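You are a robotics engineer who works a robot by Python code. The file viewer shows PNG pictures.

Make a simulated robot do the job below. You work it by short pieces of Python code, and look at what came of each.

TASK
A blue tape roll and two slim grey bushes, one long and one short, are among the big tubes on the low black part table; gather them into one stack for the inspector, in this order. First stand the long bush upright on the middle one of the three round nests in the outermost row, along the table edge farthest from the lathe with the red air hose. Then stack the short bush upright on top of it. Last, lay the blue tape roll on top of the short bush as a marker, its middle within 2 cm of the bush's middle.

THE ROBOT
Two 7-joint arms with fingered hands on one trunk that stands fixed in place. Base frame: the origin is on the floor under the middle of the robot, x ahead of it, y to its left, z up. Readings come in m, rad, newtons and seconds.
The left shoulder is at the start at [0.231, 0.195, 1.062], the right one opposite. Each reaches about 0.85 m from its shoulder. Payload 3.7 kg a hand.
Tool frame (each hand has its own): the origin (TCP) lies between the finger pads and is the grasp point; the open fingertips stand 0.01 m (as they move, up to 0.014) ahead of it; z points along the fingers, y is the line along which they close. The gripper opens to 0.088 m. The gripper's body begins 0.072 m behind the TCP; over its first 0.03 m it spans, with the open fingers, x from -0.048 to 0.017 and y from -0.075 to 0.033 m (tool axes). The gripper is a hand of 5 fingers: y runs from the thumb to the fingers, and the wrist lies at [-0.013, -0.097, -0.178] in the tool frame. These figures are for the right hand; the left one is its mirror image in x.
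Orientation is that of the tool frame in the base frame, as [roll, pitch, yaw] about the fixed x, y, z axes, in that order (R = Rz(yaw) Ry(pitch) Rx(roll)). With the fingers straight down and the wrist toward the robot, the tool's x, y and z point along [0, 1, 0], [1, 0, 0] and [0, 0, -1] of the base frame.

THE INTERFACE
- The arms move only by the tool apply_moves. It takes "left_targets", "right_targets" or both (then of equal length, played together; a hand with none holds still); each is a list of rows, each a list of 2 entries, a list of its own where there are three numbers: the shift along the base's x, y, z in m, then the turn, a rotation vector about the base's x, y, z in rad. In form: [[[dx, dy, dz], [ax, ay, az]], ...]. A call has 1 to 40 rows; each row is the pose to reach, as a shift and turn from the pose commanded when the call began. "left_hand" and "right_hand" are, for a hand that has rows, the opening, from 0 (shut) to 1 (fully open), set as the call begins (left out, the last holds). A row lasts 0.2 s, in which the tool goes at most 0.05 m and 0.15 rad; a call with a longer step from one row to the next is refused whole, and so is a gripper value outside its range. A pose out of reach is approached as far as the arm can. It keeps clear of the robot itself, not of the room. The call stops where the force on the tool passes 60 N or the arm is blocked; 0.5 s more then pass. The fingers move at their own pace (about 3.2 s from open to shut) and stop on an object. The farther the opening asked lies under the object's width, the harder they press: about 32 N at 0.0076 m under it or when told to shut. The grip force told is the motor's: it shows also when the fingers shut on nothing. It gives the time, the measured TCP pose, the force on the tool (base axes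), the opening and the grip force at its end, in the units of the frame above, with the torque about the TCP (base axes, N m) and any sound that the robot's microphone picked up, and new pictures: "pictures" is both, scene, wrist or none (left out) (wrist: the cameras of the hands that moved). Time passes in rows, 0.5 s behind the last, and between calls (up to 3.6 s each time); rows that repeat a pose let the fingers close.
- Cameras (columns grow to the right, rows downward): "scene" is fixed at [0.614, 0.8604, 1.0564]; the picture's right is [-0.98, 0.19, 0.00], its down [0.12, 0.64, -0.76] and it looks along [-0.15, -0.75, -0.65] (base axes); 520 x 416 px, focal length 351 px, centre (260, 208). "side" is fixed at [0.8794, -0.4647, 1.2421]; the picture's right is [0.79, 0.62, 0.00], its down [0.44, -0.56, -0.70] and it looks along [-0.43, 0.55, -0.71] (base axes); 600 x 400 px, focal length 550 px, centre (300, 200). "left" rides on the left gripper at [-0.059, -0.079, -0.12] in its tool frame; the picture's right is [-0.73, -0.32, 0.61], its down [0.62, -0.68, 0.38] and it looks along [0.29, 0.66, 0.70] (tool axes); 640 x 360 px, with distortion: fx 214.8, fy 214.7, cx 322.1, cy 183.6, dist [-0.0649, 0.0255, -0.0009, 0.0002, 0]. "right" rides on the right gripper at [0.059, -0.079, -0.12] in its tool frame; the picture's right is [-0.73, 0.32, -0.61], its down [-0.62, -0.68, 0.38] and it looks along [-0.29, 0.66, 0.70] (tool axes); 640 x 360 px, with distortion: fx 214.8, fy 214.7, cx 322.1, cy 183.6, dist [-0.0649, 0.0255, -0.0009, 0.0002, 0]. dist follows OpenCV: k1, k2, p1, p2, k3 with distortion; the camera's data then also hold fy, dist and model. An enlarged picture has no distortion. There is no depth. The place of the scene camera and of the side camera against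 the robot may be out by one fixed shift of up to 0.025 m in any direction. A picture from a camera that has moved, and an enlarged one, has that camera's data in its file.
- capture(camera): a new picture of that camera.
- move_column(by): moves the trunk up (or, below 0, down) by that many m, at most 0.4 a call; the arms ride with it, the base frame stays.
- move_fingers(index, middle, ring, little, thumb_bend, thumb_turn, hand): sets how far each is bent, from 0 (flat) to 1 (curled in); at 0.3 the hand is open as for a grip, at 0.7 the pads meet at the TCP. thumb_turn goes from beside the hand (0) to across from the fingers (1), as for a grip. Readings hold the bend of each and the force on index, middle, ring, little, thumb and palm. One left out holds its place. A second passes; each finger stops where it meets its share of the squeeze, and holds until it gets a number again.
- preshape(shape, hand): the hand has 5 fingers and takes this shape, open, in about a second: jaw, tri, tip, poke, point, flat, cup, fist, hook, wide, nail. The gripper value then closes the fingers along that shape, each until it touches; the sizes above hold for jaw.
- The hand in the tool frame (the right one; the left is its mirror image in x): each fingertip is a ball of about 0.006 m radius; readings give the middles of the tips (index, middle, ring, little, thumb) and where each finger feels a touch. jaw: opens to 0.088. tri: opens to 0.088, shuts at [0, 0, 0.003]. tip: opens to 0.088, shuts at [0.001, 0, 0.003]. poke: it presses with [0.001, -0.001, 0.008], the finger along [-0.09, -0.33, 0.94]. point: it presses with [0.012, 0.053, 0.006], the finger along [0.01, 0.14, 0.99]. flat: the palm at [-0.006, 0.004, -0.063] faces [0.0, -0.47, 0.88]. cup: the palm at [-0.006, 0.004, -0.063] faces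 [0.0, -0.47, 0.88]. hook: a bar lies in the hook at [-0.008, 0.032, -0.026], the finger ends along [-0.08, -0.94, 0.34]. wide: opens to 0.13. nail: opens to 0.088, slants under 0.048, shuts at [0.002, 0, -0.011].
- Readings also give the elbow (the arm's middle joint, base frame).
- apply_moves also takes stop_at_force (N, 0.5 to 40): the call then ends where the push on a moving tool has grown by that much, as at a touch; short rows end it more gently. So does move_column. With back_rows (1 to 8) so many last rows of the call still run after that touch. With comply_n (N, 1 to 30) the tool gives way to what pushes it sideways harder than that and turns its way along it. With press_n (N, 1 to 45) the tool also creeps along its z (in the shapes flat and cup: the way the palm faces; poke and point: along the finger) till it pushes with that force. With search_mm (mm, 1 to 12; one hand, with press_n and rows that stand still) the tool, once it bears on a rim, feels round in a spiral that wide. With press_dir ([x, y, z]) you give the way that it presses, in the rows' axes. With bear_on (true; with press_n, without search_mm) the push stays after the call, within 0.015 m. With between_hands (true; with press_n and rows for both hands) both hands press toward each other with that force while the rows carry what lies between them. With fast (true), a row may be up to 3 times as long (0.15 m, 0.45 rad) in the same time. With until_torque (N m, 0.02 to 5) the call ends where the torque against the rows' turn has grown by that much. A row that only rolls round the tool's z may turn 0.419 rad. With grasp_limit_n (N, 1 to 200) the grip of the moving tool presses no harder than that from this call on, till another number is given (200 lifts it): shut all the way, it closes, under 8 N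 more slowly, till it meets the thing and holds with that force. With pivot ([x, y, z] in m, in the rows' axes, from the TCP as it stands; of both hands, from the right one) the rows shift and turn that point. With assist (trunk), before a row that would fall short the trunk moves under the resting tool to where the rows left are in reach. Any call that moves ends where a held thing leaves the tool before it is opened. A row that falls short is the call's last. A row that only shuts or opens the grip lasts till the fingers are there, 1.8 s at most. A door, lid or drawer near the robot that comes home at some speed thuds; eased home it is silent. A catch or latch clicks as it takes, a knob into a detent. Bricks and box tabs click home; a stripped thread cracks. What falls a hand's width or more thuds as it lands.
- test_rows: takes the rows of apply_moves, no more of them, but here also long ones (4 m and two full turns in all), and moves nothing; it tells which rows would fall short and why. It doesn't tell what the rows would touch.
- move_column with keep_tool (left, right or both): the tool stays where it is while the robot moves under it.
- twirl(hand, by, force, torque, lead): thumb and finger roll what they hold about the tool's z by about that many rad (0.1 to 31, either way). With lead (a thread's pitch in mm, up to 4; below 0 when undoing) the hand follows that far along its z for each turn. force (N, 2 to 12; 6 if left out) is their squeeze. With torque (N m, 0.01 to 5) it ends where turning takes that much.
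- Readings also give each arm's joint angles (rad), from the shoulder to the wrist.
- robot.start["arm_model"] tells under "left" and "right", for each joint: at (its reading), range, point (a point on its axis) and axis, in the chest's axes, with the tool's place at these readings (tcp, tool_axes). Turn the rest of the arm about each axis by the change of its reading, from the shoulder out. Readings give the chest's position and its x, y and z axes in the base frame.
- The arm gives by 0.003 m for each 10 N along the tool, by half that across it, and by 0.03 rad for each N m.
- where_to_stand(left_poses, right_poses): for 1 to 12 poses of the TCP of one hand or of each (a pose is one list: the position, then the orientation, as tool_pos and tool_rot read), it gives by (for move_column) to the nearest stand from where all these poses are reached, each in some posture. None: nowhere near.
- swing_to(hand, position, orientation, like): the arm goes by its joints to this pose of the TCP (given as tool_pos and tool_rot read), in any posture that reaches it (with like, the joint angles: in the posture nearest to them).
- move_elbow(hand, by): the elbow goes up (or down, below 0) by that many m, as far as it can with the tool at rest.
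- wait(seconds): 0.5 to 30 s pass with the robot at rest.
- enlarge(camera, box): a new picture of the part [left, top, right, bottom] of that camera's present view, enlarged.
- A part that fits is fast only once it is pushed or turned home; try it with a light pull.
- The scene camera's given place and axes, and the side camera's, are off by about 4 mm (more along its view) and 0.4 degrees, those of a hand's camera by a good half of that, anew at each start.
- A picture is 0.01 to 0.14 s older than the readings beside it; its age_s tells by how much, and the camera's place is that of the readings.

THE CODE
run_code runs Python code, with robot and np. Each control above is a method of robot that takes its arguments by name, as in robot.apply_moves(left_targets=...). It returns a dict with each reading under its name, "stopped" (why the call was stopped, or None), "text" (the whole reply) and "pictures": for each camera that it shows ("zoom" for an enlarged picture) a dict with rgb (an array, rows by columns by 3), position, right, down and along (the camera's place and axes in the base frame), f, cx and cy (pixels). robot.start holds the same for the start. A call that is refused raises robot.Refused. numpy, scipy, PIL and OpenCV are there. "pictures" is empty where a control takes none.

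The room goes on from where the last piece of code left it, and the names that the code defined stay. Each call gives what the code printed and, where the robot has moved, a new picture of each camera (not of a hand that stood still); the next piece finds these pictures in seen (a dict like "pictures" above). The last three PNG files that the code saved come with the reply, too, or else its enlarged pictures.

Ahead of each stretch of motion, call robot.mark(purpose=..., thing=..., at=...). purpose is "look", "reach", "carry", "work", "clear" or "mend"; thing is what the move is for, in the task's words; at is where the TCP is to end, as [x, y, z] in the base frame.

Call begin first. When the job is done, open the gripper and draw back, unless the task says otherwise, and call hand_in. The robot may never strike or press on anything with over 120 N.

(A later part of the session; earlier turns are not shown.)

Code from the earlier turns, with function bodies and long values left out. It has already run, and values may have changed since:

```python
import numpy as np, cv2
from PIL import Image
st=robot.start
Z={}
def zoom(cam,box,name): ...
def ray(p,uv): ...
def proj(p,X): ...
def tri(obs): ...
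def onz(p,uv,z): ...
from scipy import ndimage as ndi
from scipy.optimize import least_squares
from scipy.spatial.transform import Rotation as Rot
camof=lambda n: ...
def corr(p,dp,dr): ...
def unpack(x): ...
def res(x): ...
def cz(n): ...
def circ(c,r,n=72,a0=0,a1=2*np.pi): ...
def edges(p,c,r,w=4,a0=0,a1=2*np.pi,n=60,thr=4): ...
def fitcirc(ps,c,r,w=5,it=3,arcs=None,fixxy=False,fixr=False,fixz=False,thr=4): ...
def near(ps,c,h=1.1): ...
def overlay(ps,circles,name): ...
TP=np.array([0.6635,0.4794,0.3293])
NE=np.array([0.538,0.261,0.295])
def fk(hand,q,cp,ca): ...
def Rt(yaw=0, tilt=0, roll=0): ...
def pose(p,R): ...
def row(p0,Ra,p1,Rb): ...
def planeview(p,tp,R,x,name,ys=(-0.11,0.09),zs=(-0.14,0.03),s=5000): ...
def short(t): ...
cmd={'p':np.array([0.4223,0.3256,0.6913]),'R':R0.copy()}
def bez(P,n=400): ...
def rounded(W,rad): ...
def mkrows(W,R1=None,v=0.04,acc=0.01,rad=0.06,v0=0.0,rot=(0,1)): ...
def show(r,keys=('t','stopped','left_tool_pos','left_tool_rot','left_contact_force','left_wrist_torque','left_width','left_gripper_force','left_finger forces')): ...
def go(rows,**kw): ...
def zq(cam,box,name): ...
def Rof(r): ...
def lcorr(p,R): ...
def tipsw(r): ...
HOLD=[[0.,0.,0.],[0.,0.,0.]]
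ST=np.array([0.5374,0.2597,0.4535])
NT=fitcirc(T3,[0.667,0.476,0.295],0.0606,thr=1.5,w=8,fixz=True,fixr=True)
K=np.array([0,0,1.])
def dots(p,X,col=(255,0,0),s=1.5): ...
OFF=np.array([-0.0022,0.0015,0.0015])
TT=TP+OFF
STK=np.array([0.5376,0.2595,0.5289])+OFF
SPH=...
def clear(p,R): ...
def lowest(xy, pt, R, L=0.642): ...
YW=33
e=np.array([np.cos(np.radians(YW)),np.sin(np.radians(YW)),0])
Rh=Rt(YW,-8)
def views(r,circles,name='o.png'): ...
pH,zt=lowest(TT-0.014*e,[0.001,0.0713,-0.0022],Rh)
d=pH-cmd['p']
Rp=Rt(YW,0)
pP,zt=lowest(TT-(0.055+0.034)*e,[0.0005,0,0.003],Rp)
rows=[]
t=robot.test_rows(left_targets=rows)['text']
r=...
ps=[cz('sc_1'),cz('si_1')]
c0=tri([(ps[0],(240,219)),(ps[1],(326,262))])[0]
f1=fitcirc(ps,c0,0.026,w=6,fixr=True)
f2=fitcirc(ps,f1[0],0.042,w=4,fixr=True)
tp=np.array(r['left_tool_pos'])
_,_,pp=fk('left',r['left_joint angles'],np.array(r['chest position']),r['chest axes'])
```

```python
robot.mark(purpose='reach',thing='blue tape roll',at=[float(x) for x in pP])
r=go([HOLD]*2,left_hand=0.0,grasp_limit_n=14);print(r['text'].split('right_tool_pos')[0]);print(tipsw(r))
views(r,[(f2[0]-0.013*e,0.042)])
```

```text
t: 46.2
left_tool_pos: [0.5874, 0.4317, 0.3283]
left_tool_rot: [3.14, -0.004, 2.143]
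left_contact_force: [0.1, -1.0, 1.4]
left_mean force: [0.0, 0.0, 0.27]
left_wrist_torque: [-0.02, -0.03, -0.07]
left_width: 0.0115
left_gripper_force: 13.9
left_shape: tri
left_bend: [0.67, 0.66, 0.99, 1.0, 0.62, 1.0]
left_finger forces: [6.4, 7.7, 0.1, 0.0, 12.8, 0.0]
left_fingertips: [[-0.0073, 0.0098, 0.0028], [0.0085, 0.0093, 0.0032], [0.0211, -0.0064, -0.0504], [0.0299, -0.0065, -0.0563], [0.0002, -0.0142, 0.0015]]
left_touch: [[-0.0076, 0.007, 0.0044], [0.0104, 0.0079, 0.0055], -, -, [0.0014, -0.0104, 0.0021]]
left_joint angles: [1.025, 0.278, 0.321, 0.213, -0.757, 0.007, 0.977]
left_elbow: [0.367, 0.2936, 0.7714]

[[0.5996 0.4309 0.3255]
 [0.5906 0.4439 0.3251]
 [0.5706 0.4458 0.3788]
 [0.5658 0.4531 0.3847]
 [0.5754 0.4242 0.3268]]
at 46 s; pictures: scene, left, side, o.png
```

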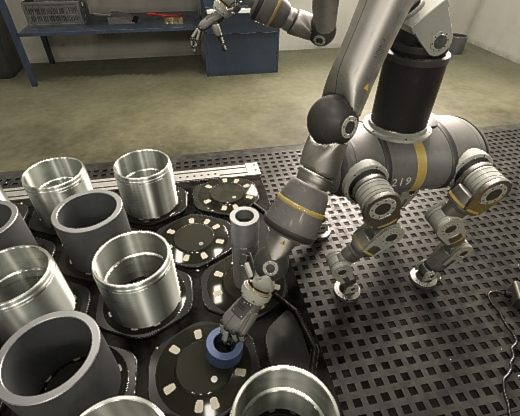

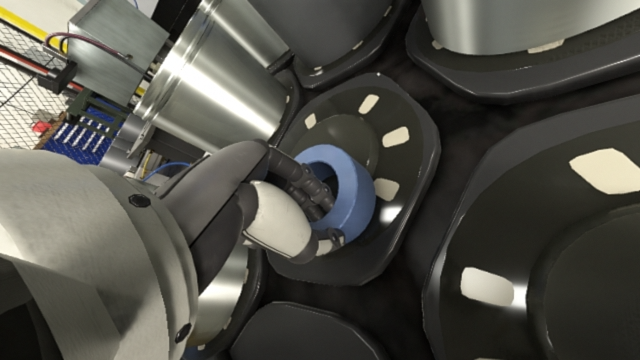

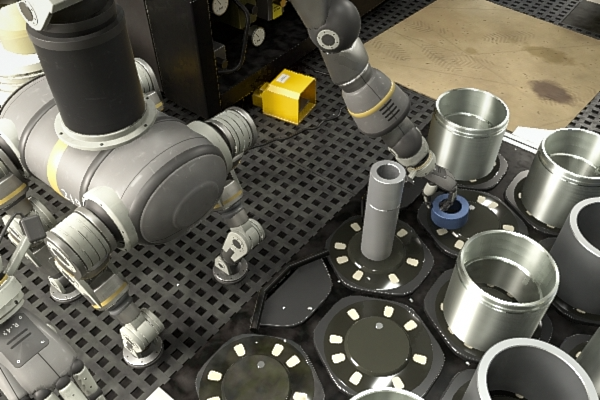

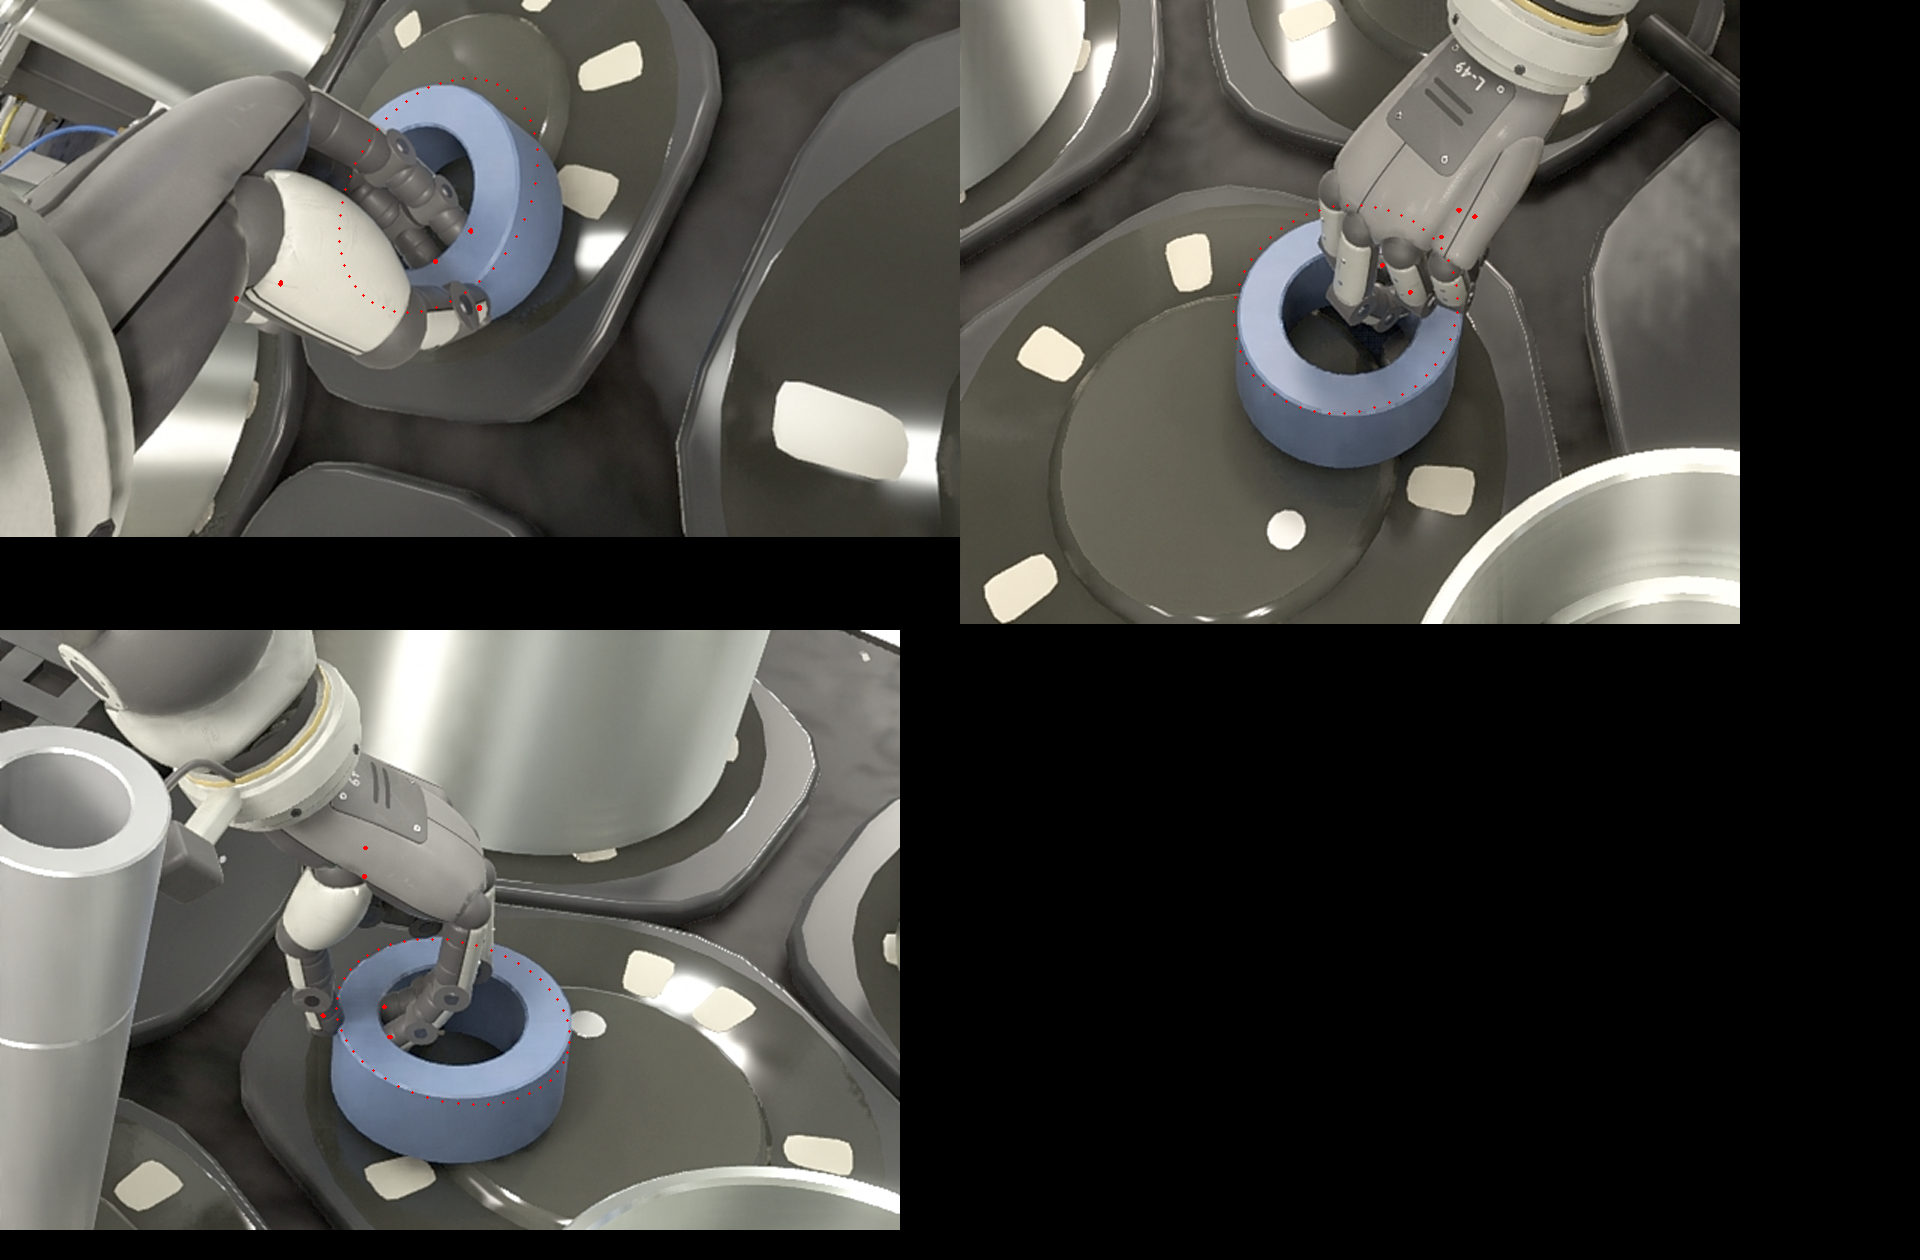

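```python
def ring(c,tilt,r,dz,a):
    Rr=Rot.from_rotvec([tilt[0],tilt[1],0]).as_matrix()
    return np.array(c)+np.stack([r*np.cos(a),r*np.sin(a),0*a+dz],-1)@Rr.T
def fittape(ps,c,tilt=(0,0),ws=(7,5,3,2.5)):
    x=np.r_[c,tilt]
    for w in ws:
        M=[]
        for p in ps:
            g=ndi.gaussian_filter(p['rgb'].astype(float),(0.7,0.7,0));d=np.array(p['position'])-x[:3];an=np.arctan2(d[1],d[0])
            for r_,dz,a in [(0.042,0,np.linspace(0,6.28,60)),(0.026,0,np.linspace(0,6.28,50)),(0.042,-0.0344,np.linspace(an-1.2,an+1.2,40))]:
                A=proj(p,ring(x[:3],x[3:],r_,dz,a));T=proj(p,ring(x[:3],x[3:],r_,dz,a+0.01))-A;T/=np.linalg.norm(T,axis=1)[:,None];N=np.stack([T[:,1],-T[:,0]],-1)
                ts=np.arange(-w,w+0.01,0.25);aa=[];qq=[];nn_=[]
                for ai,a0,nn in zip(a,A,N):
                    q=a0-0.5+ts[:,None]*nn
                    if q.min()<1 or q[:,0].max()>g.shape[1]-2 or q[:,1].max()>g.shape[0]-2: continue
                    v=np.stack([ndi.map_coordinates(g[...,k],[q[:,1],q[:,0]],order=1) for k in range(3)],-1)
                    if (v[:,2]-v[:,0]).max()<25: continue
                    dd=np.linalg.norm(ndi.gaussian_filter1d(v,2,axis=0,order=1,mode='nearest'),axis=1)*4;k=dd.argmax()
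                    if dd[k]>6 and 0<k<len(ts)-1: aa.append(ai);qq.append(q[k]+0.5);nn_.append(nn)
                if aa: M.append((p,r_,dz,np.array(aa),np.array(qq),np.array(nn_)))
        f=lambda x:np.concatenate([((proj(p,ring(x[:3],x[3:],r_,dz,a))-q)*n).sum(1) for p,r_,dz,a,q,n in M])
        s=least_squares(f,x,loss='cauchy',f_scale=0.8,x_scale=[1e-3]*3+[0.02]*2);x=s.x
    return x,float(np.median(np.abs(s.fun))),len(s.fun)
def tapeov(ps,x,extra=[],name='o.png'):
    a=np.linspace(0,6.28,48);pts_=np.vstack([ring(x[:3],x[3:],r_,dz,a) for r_,dz in [(0.042,0),(0.026,0),(0.042,-0.0344)]])
    overlay(ps,[(q,1e-6) for q in pts_]+extra,name)
def intool(x,r):
    R=Rof(r);return (x[:3]+OFF-r['left_tool_pos'])@R,np.degrees(np.r_[x[3:],0]@R)
ps=[cz('sc_1'),cz('si_1')];x,m,n=fittape(ps,f2[0]-0.015*e);print(x,m,n,intool(x,r))
prev=Z['l_1']['rgb'].copy()
robot.mark(purpose='carry',thing='blue tape roll',at=[0.505,0.255,0.563])
r=go([[[0,0,z],[0,0,0]] for z in [0.0005,0.002,0.005,0.010,0.017,0.024,0.028,0.030]]);print(r['text'].split('right_tool_pos')[0])
zq('left',[230,110,450,330],'l_1');zq('scene',[165,290,285,395],'sc_1');zq('side',[390,145,510,240],'si_1')
ps=[cz('sc_1'),cz('si_1')];x,m,n=fittape(ps,x[:3]+[0,0,0.03],x[3:]);print(x,m,n,intool(x,r))
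tapeov(ps,x);Image.fromarray(np.hstack([prev,Z['l_1']['rgb']])).save('o2.png')
```

```text
[ 0.6161  0.4488  0.3286  0.055  -0.1161] 0.2477635487388129 195 (array([ 0.0013,  0.0323, -0.0017]), array([-7.2991, -0.9516, -0.0307]))
t: 48.3
left_tool_pos: [0.5857, 0.4302, 0.3578]
left_tool_rot: [-3.14, -0.004, 2.143]
left_contact_force: [0.0, 0.0, -1.4]
left_wrist_torque: [-0.03, 0.03, -0.01]
left_width: 0.0114
left_gripper_force: 14.1
left_shape: tri
left_bend: [0.66, 0.66, 1.0, 1.0, 0.63, 1.0]
left_finger forces: [6.8, 6.4, 0.0, 0.0, 12.6, 0.0]
left_fingertips: [[-0.0073, 0.0098, 0.0028], [0.0085, 0.0093, 0.0032], [0.0209, -0.005, -0.0549], [0.0319, -0.0051, -0.0583], [0.0002, -0.0142, 0.0015]]
left_touch: [[-0.007, 0.0075, 0.0033], [0.0095, 0.0078, 0.0036], -, -, [0.0008, -0.0107, 0.0021]]
left_joint angles: [0.778, 0.456, -0.304, 0.763, -0.162, -0.326, 1.101]
left_elbow: [0.2934, 0.3337, 0.7573]

[ 0.6147  0.4487  0.3567  0.0334 -0.0597] 0.2544706650891383 219 (array([ 0.0023,  0.0333, -0.0005]), array([-3.9116, -0.2464, -0.0153]))
at 48 s; pictures: scene, left, side, o.png, o2.png
```

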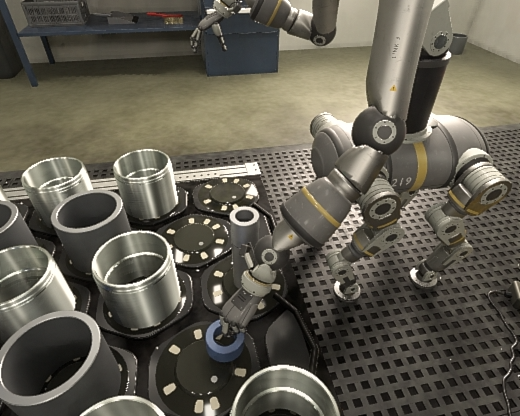

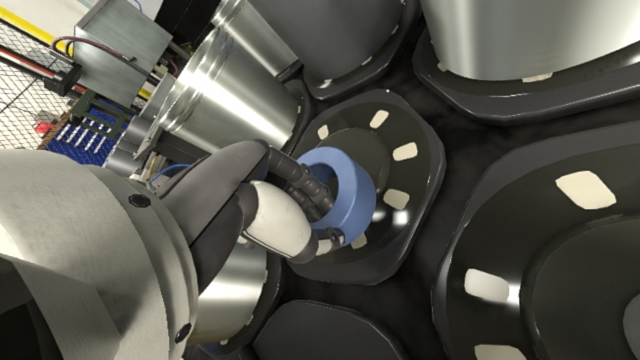

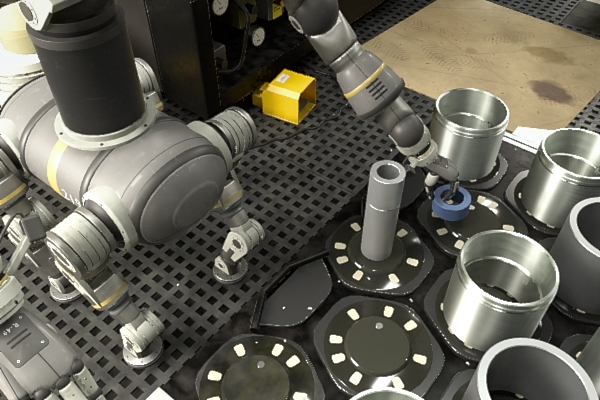

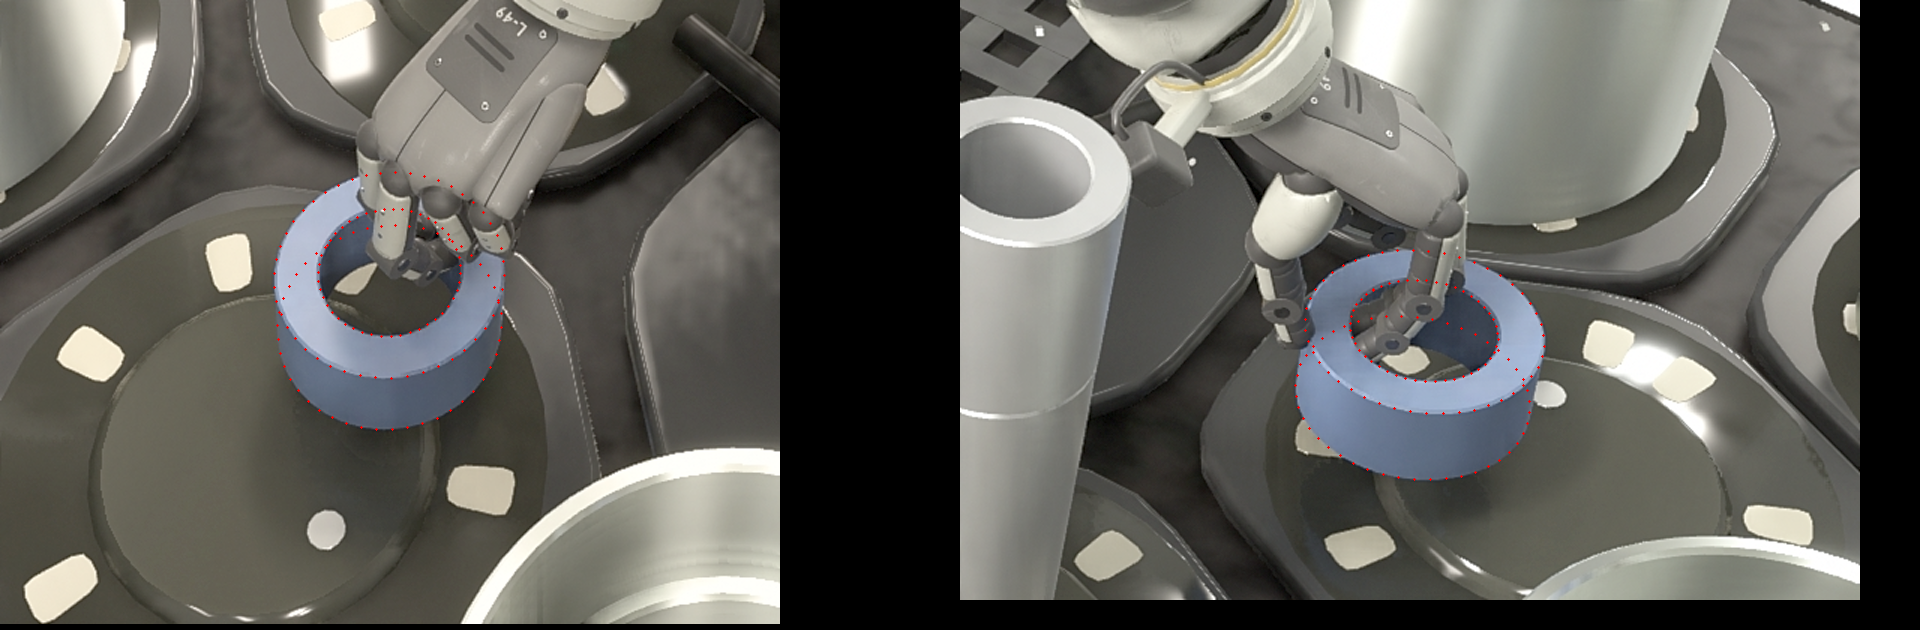

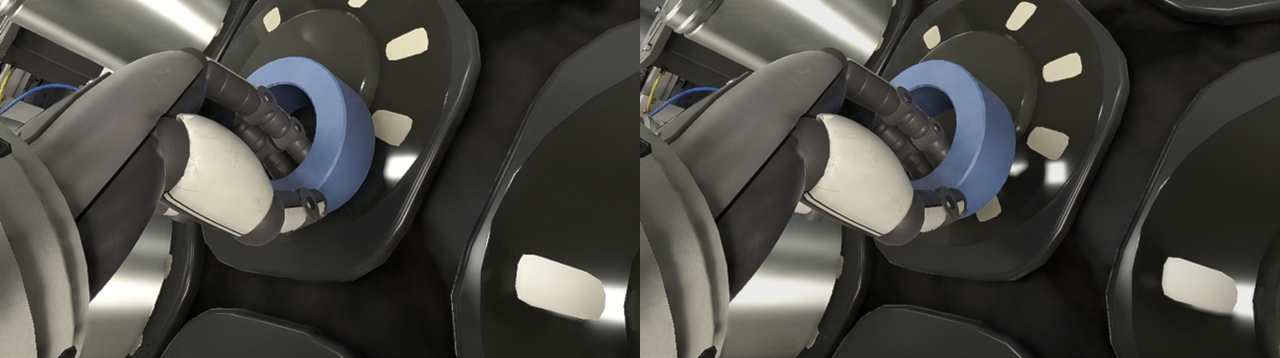

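```python
zoom('side',[415,180,475,220],'si_z');zoom('left',[280,175,370,265],'l_z')
ct,tl=intool(x,r);Rtape=Rof(r).T@Rot.from_rotvec([*x[3:],0]).as_matrix()
ax=Rtape[:,2]   # tape's up axis in the tool frame
def level(Rb,ax):
    v=Rb@ax;w=np.cross(v,K);return Rot.from_rotvec(w/np.linalg.norm(w)*np.arcsin(np.linalg.norm(w))).as_matrix()@Rb
Rpl=level(Rt(10),ax);pT=STK+[0,0,0.0344]-Rpl@ct;print(pT,Rpl)
rows=mkrows([cmd['p']+[0,0.006,0.06],[0.565,0.41,0.60],pT+[0,0,0.04],pT+[0,0,0.012]],Rpl,v=0.026,acc=0.005,rad=0.07,rot=(0.0,0.7))
SPH['tape']=(ct+[0,0,0.017],0.046)
for rw in rows:
    p=cmd['p']+rw[0];R=Rot.from_rotvec(rw[1]).as_matrix()@cmd['R'];c=p+R@ct-STK;print(p,clear(p,R),round(np.hypot(*c[:2]),3),round(c[2]-0.0344,3))
print(robot.test_rows(left_targets=rows)['text'])
```

```text
si_z {'position': array([ 0.8794, -0.4647,  1.2421]), 'right': array([0.7852, 0.6193, 0.    ]), 'down': array([ 0.4415, -0.5598, -0.7012]), 'along': array([-0.4342,  0.5506, -0.713 ]), 'f': 5495.0, 'cx': -1150.0, 'cy': 200.0, 'age_s': 0.098, 'rgb': (400, 600, 3)}
l_z {'position': array([0.5516, 0.338 , 0.478 ]), 'right': array([ 0.1216, -0.7832, -0.6098]), 'down': array([-0.9117,  0.1548, -0.3806]), 'along': array([ 0.3925,  0.6022, -0.6952]), 'f': 845.3, 'cx': 308.4, 'cy': 33.7, 'age_s': 0.029, 'rgb': (358, 640, 3)}
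[0.503  0.2529 0.5666] [[-0.1734  0.9824 -0.0702]
 [ 0.9848  0.1735 -0.004 ]
 [ 0.0083 -0.0698 -0.9975]]
[0.5869 0.4323 0.3611] (0.0186, 'cam', 'stack') 0.207 -0.203
[0.5869 0.433  0.3685] (0.0197, 'cam', 'stack') 0.207 -0.196
[0.5869 0.4342 0.3809] (0.0215, 'cam', 'stack') 0.208 -0.184
[0.5865 0.435  0.3983] (0.0232, 'cam', 'stack') 0.208 -0.166
[0.5852 0.4346 0.4206] (0.0297, 'cam', 'stack') 0.207 -0.144
[0.5831 0.4326 0.4463] (0.0462, 'cam', 'stack') 0.203 -0.119
[0.5804 0.4296 0.4719] (0.0673, 'cam', 'stack') 0.199 -0.093
[0.5774 0.4259 0.4973] (0.0903, 'cam', 'stack') 0.193 -0.068
[0.5744 0.4219 0.5227] (0.1023, 'thumb', 'stack') 0.188 -0.043
[0.5709 0.417  0.5478] (0.1006, 'tape', 'stack') 0.181 -0.018
[0.5655 0.4068 0.5708] (0.09, 'tape', 'stack') 0.169 0.005
[0.5578 0.39   0.5888] (0.0756, 'tape', 'stack') 0.149 0.022
[0.5487 0.3683 0.5991] (0.0573, 'tape', 'stack') 0.125 0.033
[0.5392 0.3446 0.6028] (0.0375, 'tape', 'stack') 0.099 0.036
[0.5297 0.3205 0.6038] (0.0206, 'tape', 'stack') 0.073 0.037
[0.5202 0.2965 0.6041] (0.0103, 'tape', 'stack') 0.047 0.038
[0.512  0.2757 0.6024] (0.0072, 'tape', 'stack') 0.025 0.036
[0.5059 0.2602 0.5977] (0.0025, 'tape', 'stack') 0.008 0.031
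[0.5031 0.253  0.5886] (-0.0066, 'tape', 'stack') 0.0 0.022
[0.503  0.2529 0.5811] (-0.0141, 'tape', 'stack') 0.0 0.014
[0.503  0.2529 0.5786] (-0.0166, 'tape', 'stack') 0.0 0.012
every row is in reach
left fingertips at the last pose, as now bent (base frame): [[0.514, 0.248, 0.574], [0.511, 0.262, 0.574], [0.498, 0.273, 0.633], [0.497, 0.283, 0.637], [0.489, 0.25, 0.577]]
at 48 s; pictures: scene, side, si_z.png, l_z.png
```

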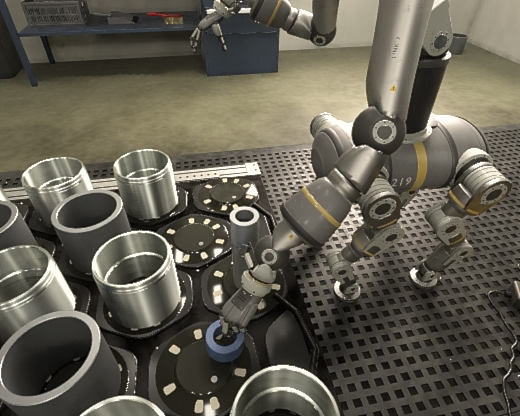

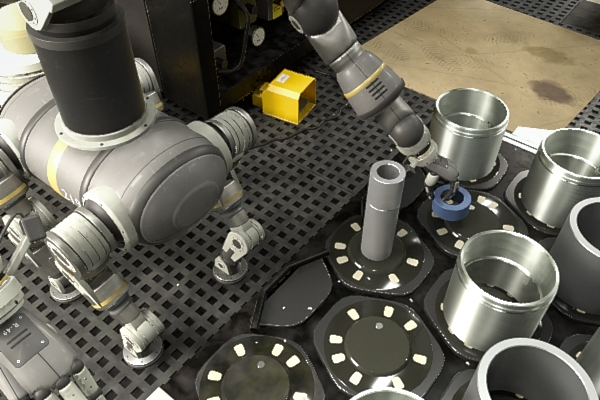

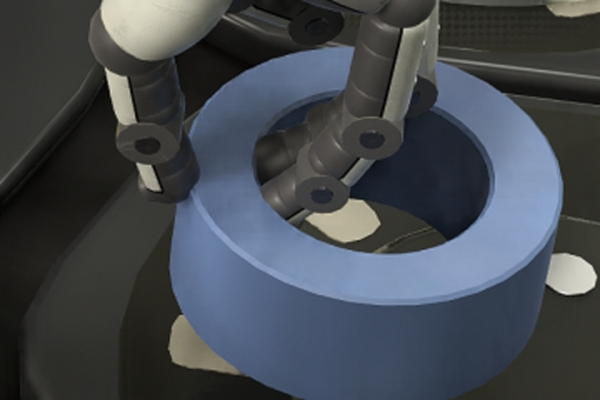

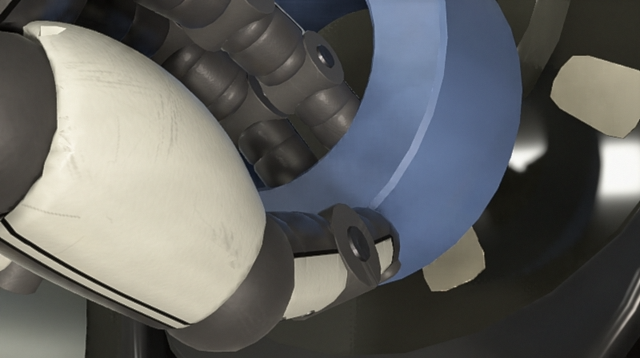

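```python
del SPH['tape']
rows=mkrows([cmd['p']+[0,0.006,0.06],[0.565,0.41,0.60],pT+[0,0,0.04],pT+[0,0,0.014]],Rpl,v=0.024,acc=0.004,rad=0.07,rot=(0.0,0.7))
robot.mark(purpose='carry',thing='blue tape roll',at=[float(v) for v in pT])
r=go(rows);print(r['text'].split('right_tool_pos')[0])
zq('scene',[200,165,290,245],'sc_1');zq('side',[335,125,445,205],'si_1')
ps=[cz('sc_1'),cz('si_1')];x,m,n=fittape(ps,np.array(r['left_tool_pos'])+Rof(r)@ct-OFF,ws=(10,7,5,3,2.5));print(x,m,n,intool(x,r));print(x[:3]+OFF-STK)
tapeov(ps,x,[(STK-OFF,0.034)])
```

```text
t: 53.4
left_tool_pos: [0.5012, 0.2528, 0.5805]
left_tool_rot: [-3.07, -0.005, 1.747]
left_contact_force: [-0.6, -0.2, -0.3]
left_wrist_torque: [0.01, 0.01, 0.01]
left_width: 0.0113
left_gripper_force: 14.2
left_shape: tri
left_bend: [0.66, 0.66, 1.0, 1.0, 0.63, 1.0]
left_finger forces: [6.4, 6.7, 0.1, 0.0, 12.9, 0.1]
left_fingertips: [[-0.0073, 0.0098, 0.0028], [0.0085, 0.0093, 0.0032], [0.0212, -0.0038, -0.0555], [0.0319, -0.0051, -0.0583], [0.0015, -0.0141, 0.0024]]
left_touch: [[-0.0067, 0.007, 0.0034], [0.0095, 0.0073, 0.0043], -, -, [0.0011, -0.0104, 0.0006]]
left_joint angles: [0.346, 0.866, -0.452, 2.175, 0.031, -1.103, 1.073]
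left_elbow: [0.1852, 0.4399, 0.8378]

[ 0.5365  0.2584  0.5767 -0.0053 -0.0004] 0.5791482864452456 218 (array([ 0.0012,  0.0339, -0.0001]), array([ 0.0307, -0.3044,  0.022 ]))
[-0.0011 -0.0011  0.0478]
at 53 s; pictures: scene, left, side, o.png
```

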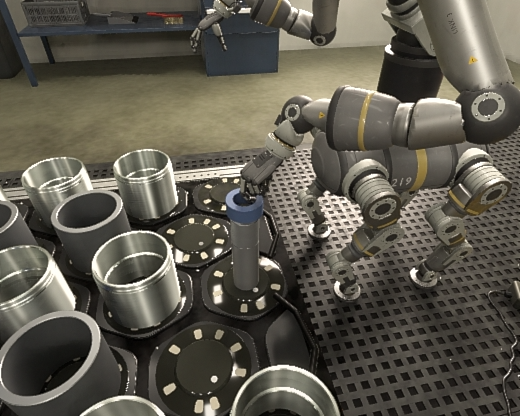

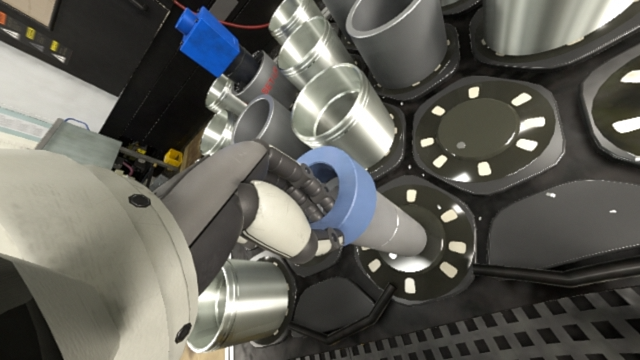

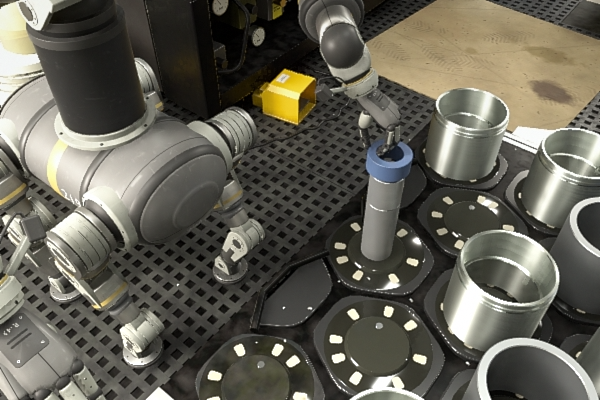

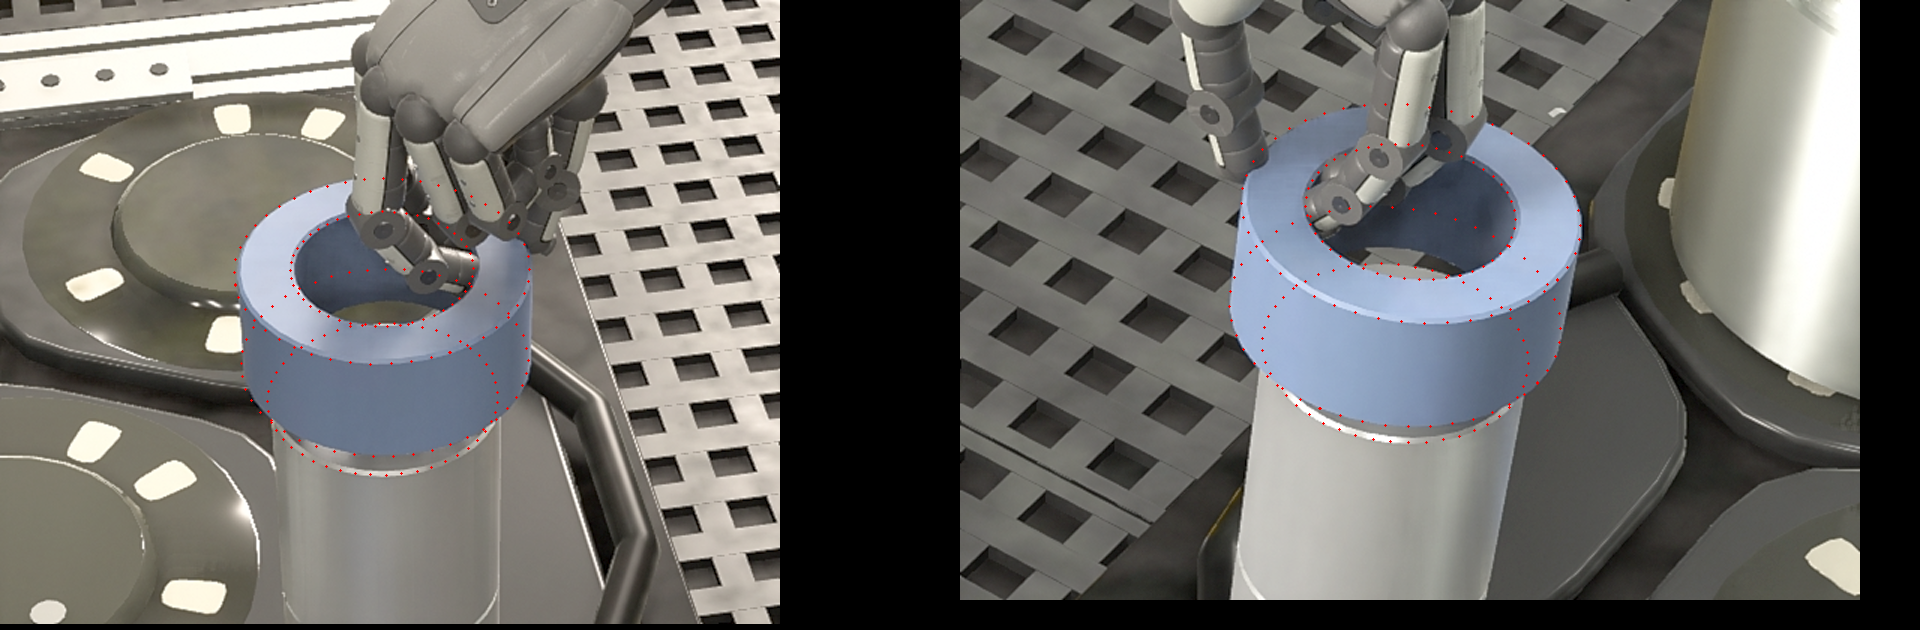

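```python
robot.mark(purpose='carry',thing='blue tape roll',at=[float(v) for v in pT])
zs=[0.0025,0.006,0.009,0.011,0.0122,0.013,0.0137]
r=go([[[0.0007*min(1,z/0.009),0.0008*min(1,z/0.009),-z],[0,0,0]] for z in zs],stop_at_force=3);show(r)
zq('scene',[200,165,290,245],'sc_1');zq('side',[335,125,445,205],'si_1')
ps=[cz('sc_1'),cz('si_1')];x,m,n=fittape(ps,np.array(r['left_tool_pos'])+Rof(r)@ct-OFF,ws=(10,7,5,3,2.5));print(x,m,n,intool(x,r));print(x[:3]+OFF-STK)
tapeov(ps,x,[(STK-OFF,0.034)])
```

```text
STOPPED stopped in row 7 (left hand): the force on the tool changed by as much as was asked; the commanded pose now lies on the row's line, as far along as the tool got
{'t': 55.5, 'stopped': "stopped in row 7 (left hand): the force on the tool changed by as much as was asked; the commanded pose now lies on the row's line, as far along as the tool got", 'left_tool_pos': [0.505, 0.2531, 0.568], 'left_tool_rot': [-3.07, -0.005, 1.747], 'left_contact_force': [-0.2, -0.6, 1.3], 'left_wrist_torque': [0.03, 0.02, 0.0], 'left_width': 0.0113, 'left_gripper_force': 14.5, 'left_finger forces': [6.5, 6.8, 0.0, 0.0, 13.3, 0.1]}
[ 0.5386  0.2577  0.5646  0.0043 -0.0008] 0.5256703755427243 227 (array([ 0.0005,  0.0321, -0.0004]), array([-0.0859,  0.2346, -0.0173]))
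[ 0.001  -0.0018  0.0357]
at 55 s; pictures: scene, left, side, o.png
```

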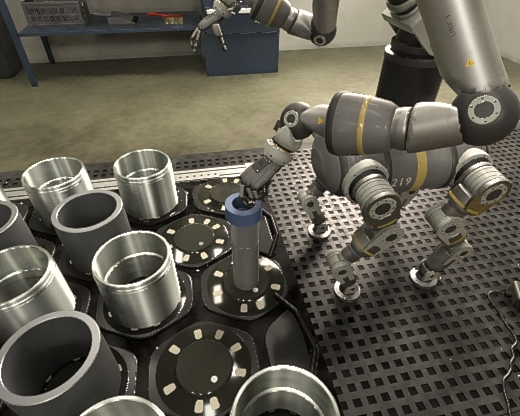

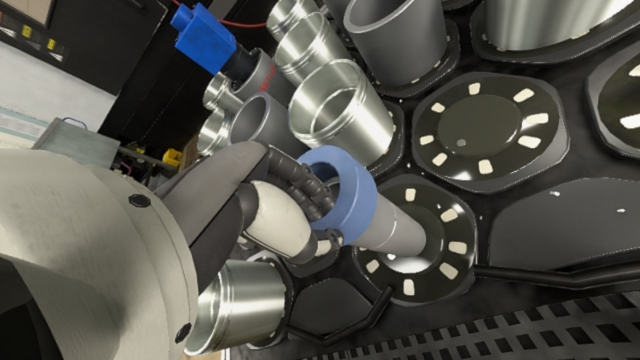

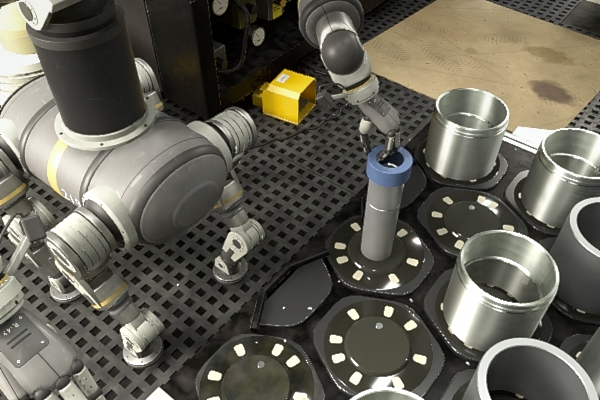

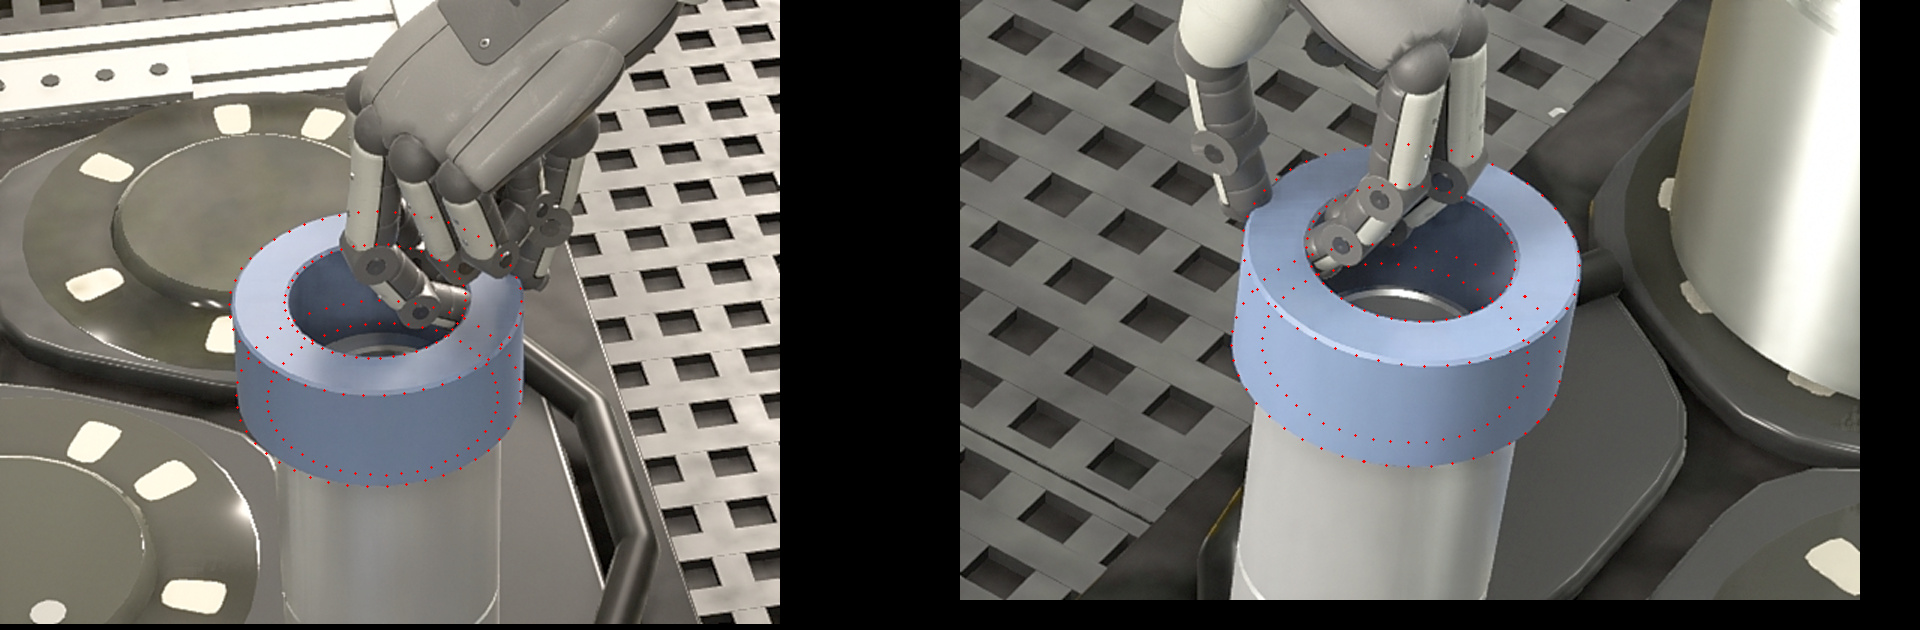

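```python
end=np.array([0.48,0.37,0.68])
robot.mark(purpose='clear',thing='blue tape roll',at=[float(v) for v in end])
r=go([HOLD],left_hand=0.38);show(r)
rows=mkrows([cmd['p']+[0,0,0.03],cmd['p']+[0,0.008,0.065],end],Rt(0),v=0.03,acc=0.007,rad=0.05,rot=(0.25,1))
t=robot.test_rows(left_targets=rows)['text'];print(t)
if t.startswith('every') and max(r['left_finger forces'])<0.6 and r['left_width']>0.025:
    r=go(rows,left_hand=1.0);show(r);print([l for l in r['text'].split('\n') if 'sound' in l or 'heard' in l])
zq('scene',[200,175,290,255],'sc_1');zq('side',[335,135,445,215],'si_1')
ps=[cz('sc_1'),cz('si_1')];x,m,n=fittape(ps,x[:3]);print(x,m,n);print('tape top minus bush top',x[:3]+OFF-STK)
zq('scene',[170,185,320,320],'sc_2');zq('side',[290,135,490,290],'si_2')
p2=[cz('sc_2'),cz('si_2')];print('foot',fitcirc(p2,NE,0.034,arcs=near(p2,NE)),'joint',fitcirc(p2,ST,0.034,arcs=near(p2,ST),fixr=True,w=3))
overlay(p2,[(NE,0.0606)],'o.png')
Image.fromarray(np.vstack([np.hstack([st['pictures'][c]['rgb'][:400,-520:],robot.capture(camera=c)['pictures'][c]['rgb'][:400,-520:]]) for c in ['scene','side']])).save('cmp.png')
```

```text
{'t': 57.2, 'stopped': None, 'left_tool_pos': [0.505, 0.2531, 0.5677], 'left_tool_rot': [-3.07, -0.005, 1.747], 'left_contact_force': [-0.2, 0.4, -0.1], 'left_wrist_torque': [0.02, -0.05, -0.04], 'left_width': 0.0342, 'left_gripper_force': 0.1, 'left_finger forces': [0.1, 0.0, 0.0, 0.0, 0.0, 0.1]}
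every row is in reach
left fingertips at the last pose, as now bent (base frame): [[0.501, 0.364, 0.677], [0.502, 0.379, 0.677], [0.473, 0.392, 0.728], [0.473, 0.402, 0.733], [0.456, 0.371, 0.678]]
{'t': 59.8, 'stopped': None, 'left_tool_pos': [0.4771, 0.3706, 0.6802], 'left_tool_rot': [-3.14, 0.006, 1.573], 'left_contact_force': [0.5, 0.3, 1.4], 'left_wrist_torque': [-0.02, -0.01, 0.04], 'left_width': 0.0877, 'left_gripper_force': 0.1, 'left_finger forces': [0.0, 0.0, 0.1, 0.0, 0.0, 0.0]}
[]
[ 0.5386  0.2574  0.5646  0.0019 -0.0007] 0.5144626357434293 283
tape top minus bush top [ 0.001  -0.0021  0.0357]
foot (array([0.5374, 0.2596, 0.295 ]), np.float64(0.03394578482528874), 0.0441040633454258, [60, 60]) joint (array([0.5373, 0.2595, 0.4531]), np.float64(0.03399999923015365), 0.2016562025067975, [57, 60])
at 60 s; pictures: scene, left, side, o.png, cmp.png
```

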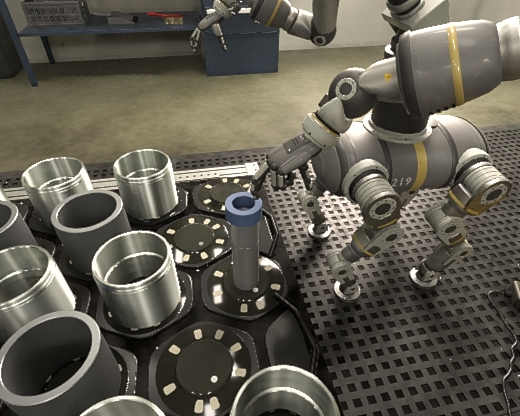

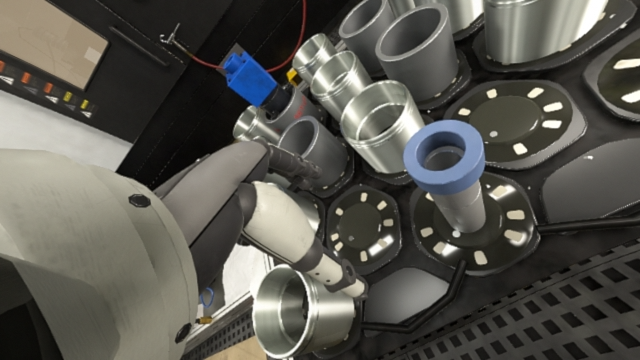

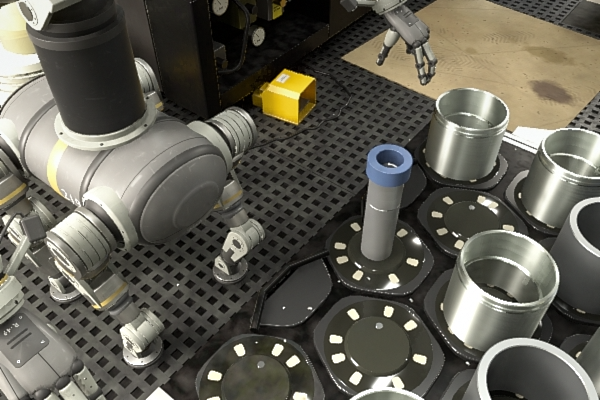

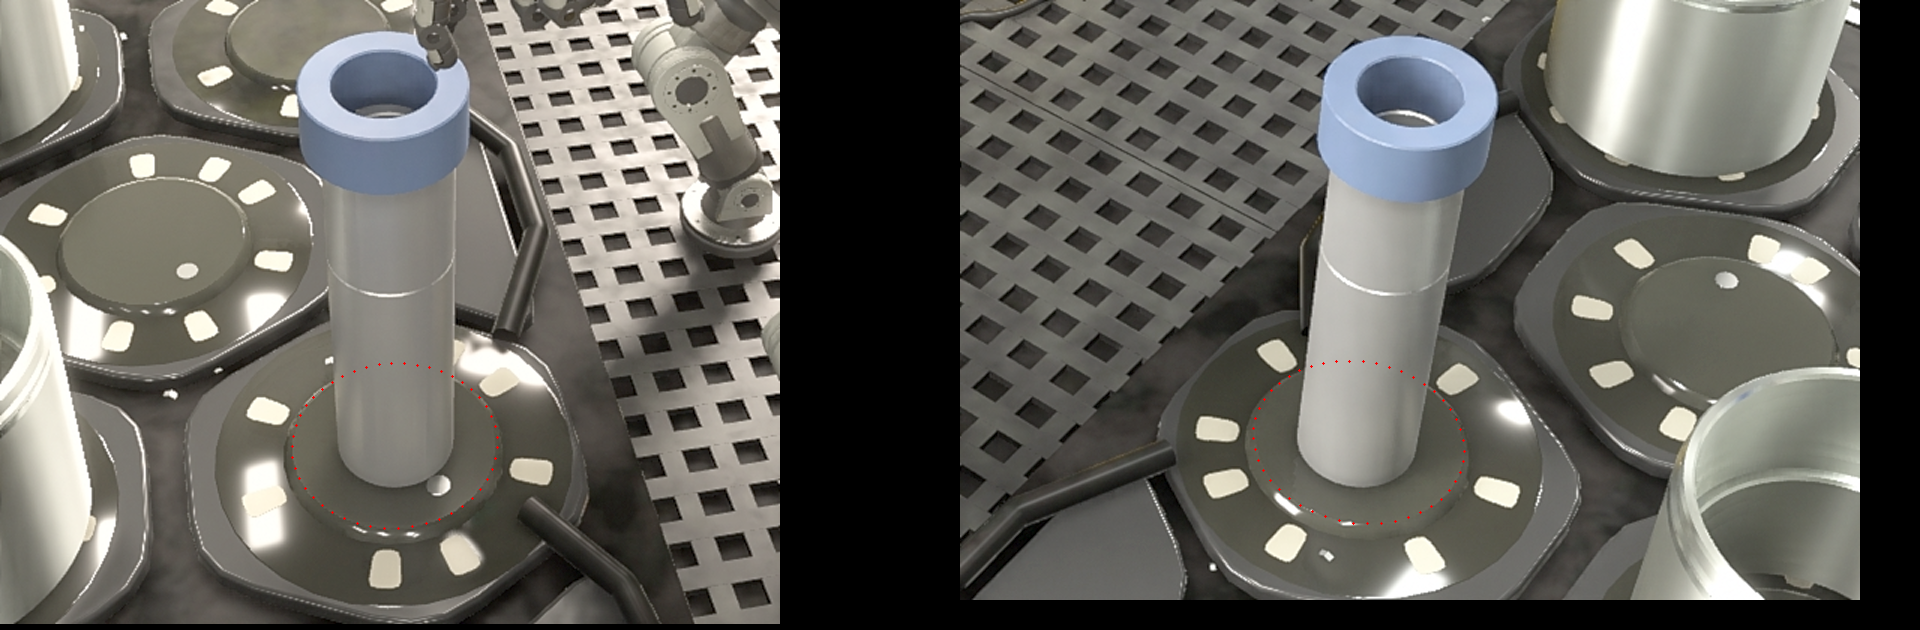

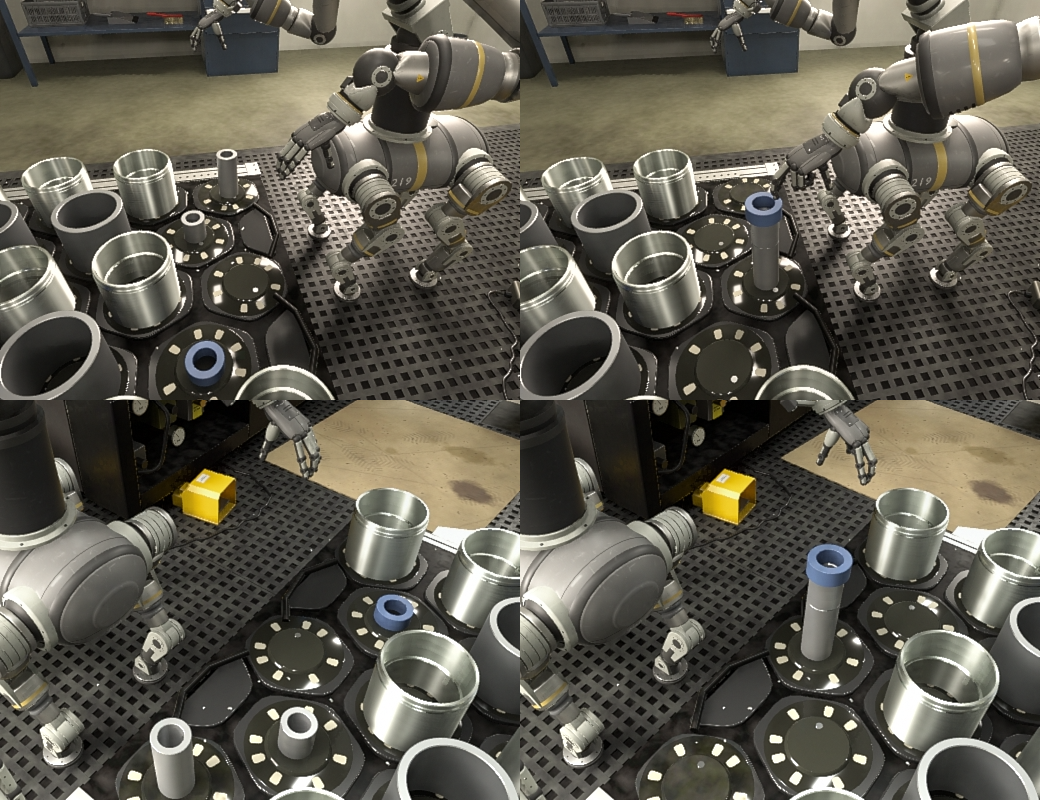

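Request:
hand_in()

```text
Handed in.
```

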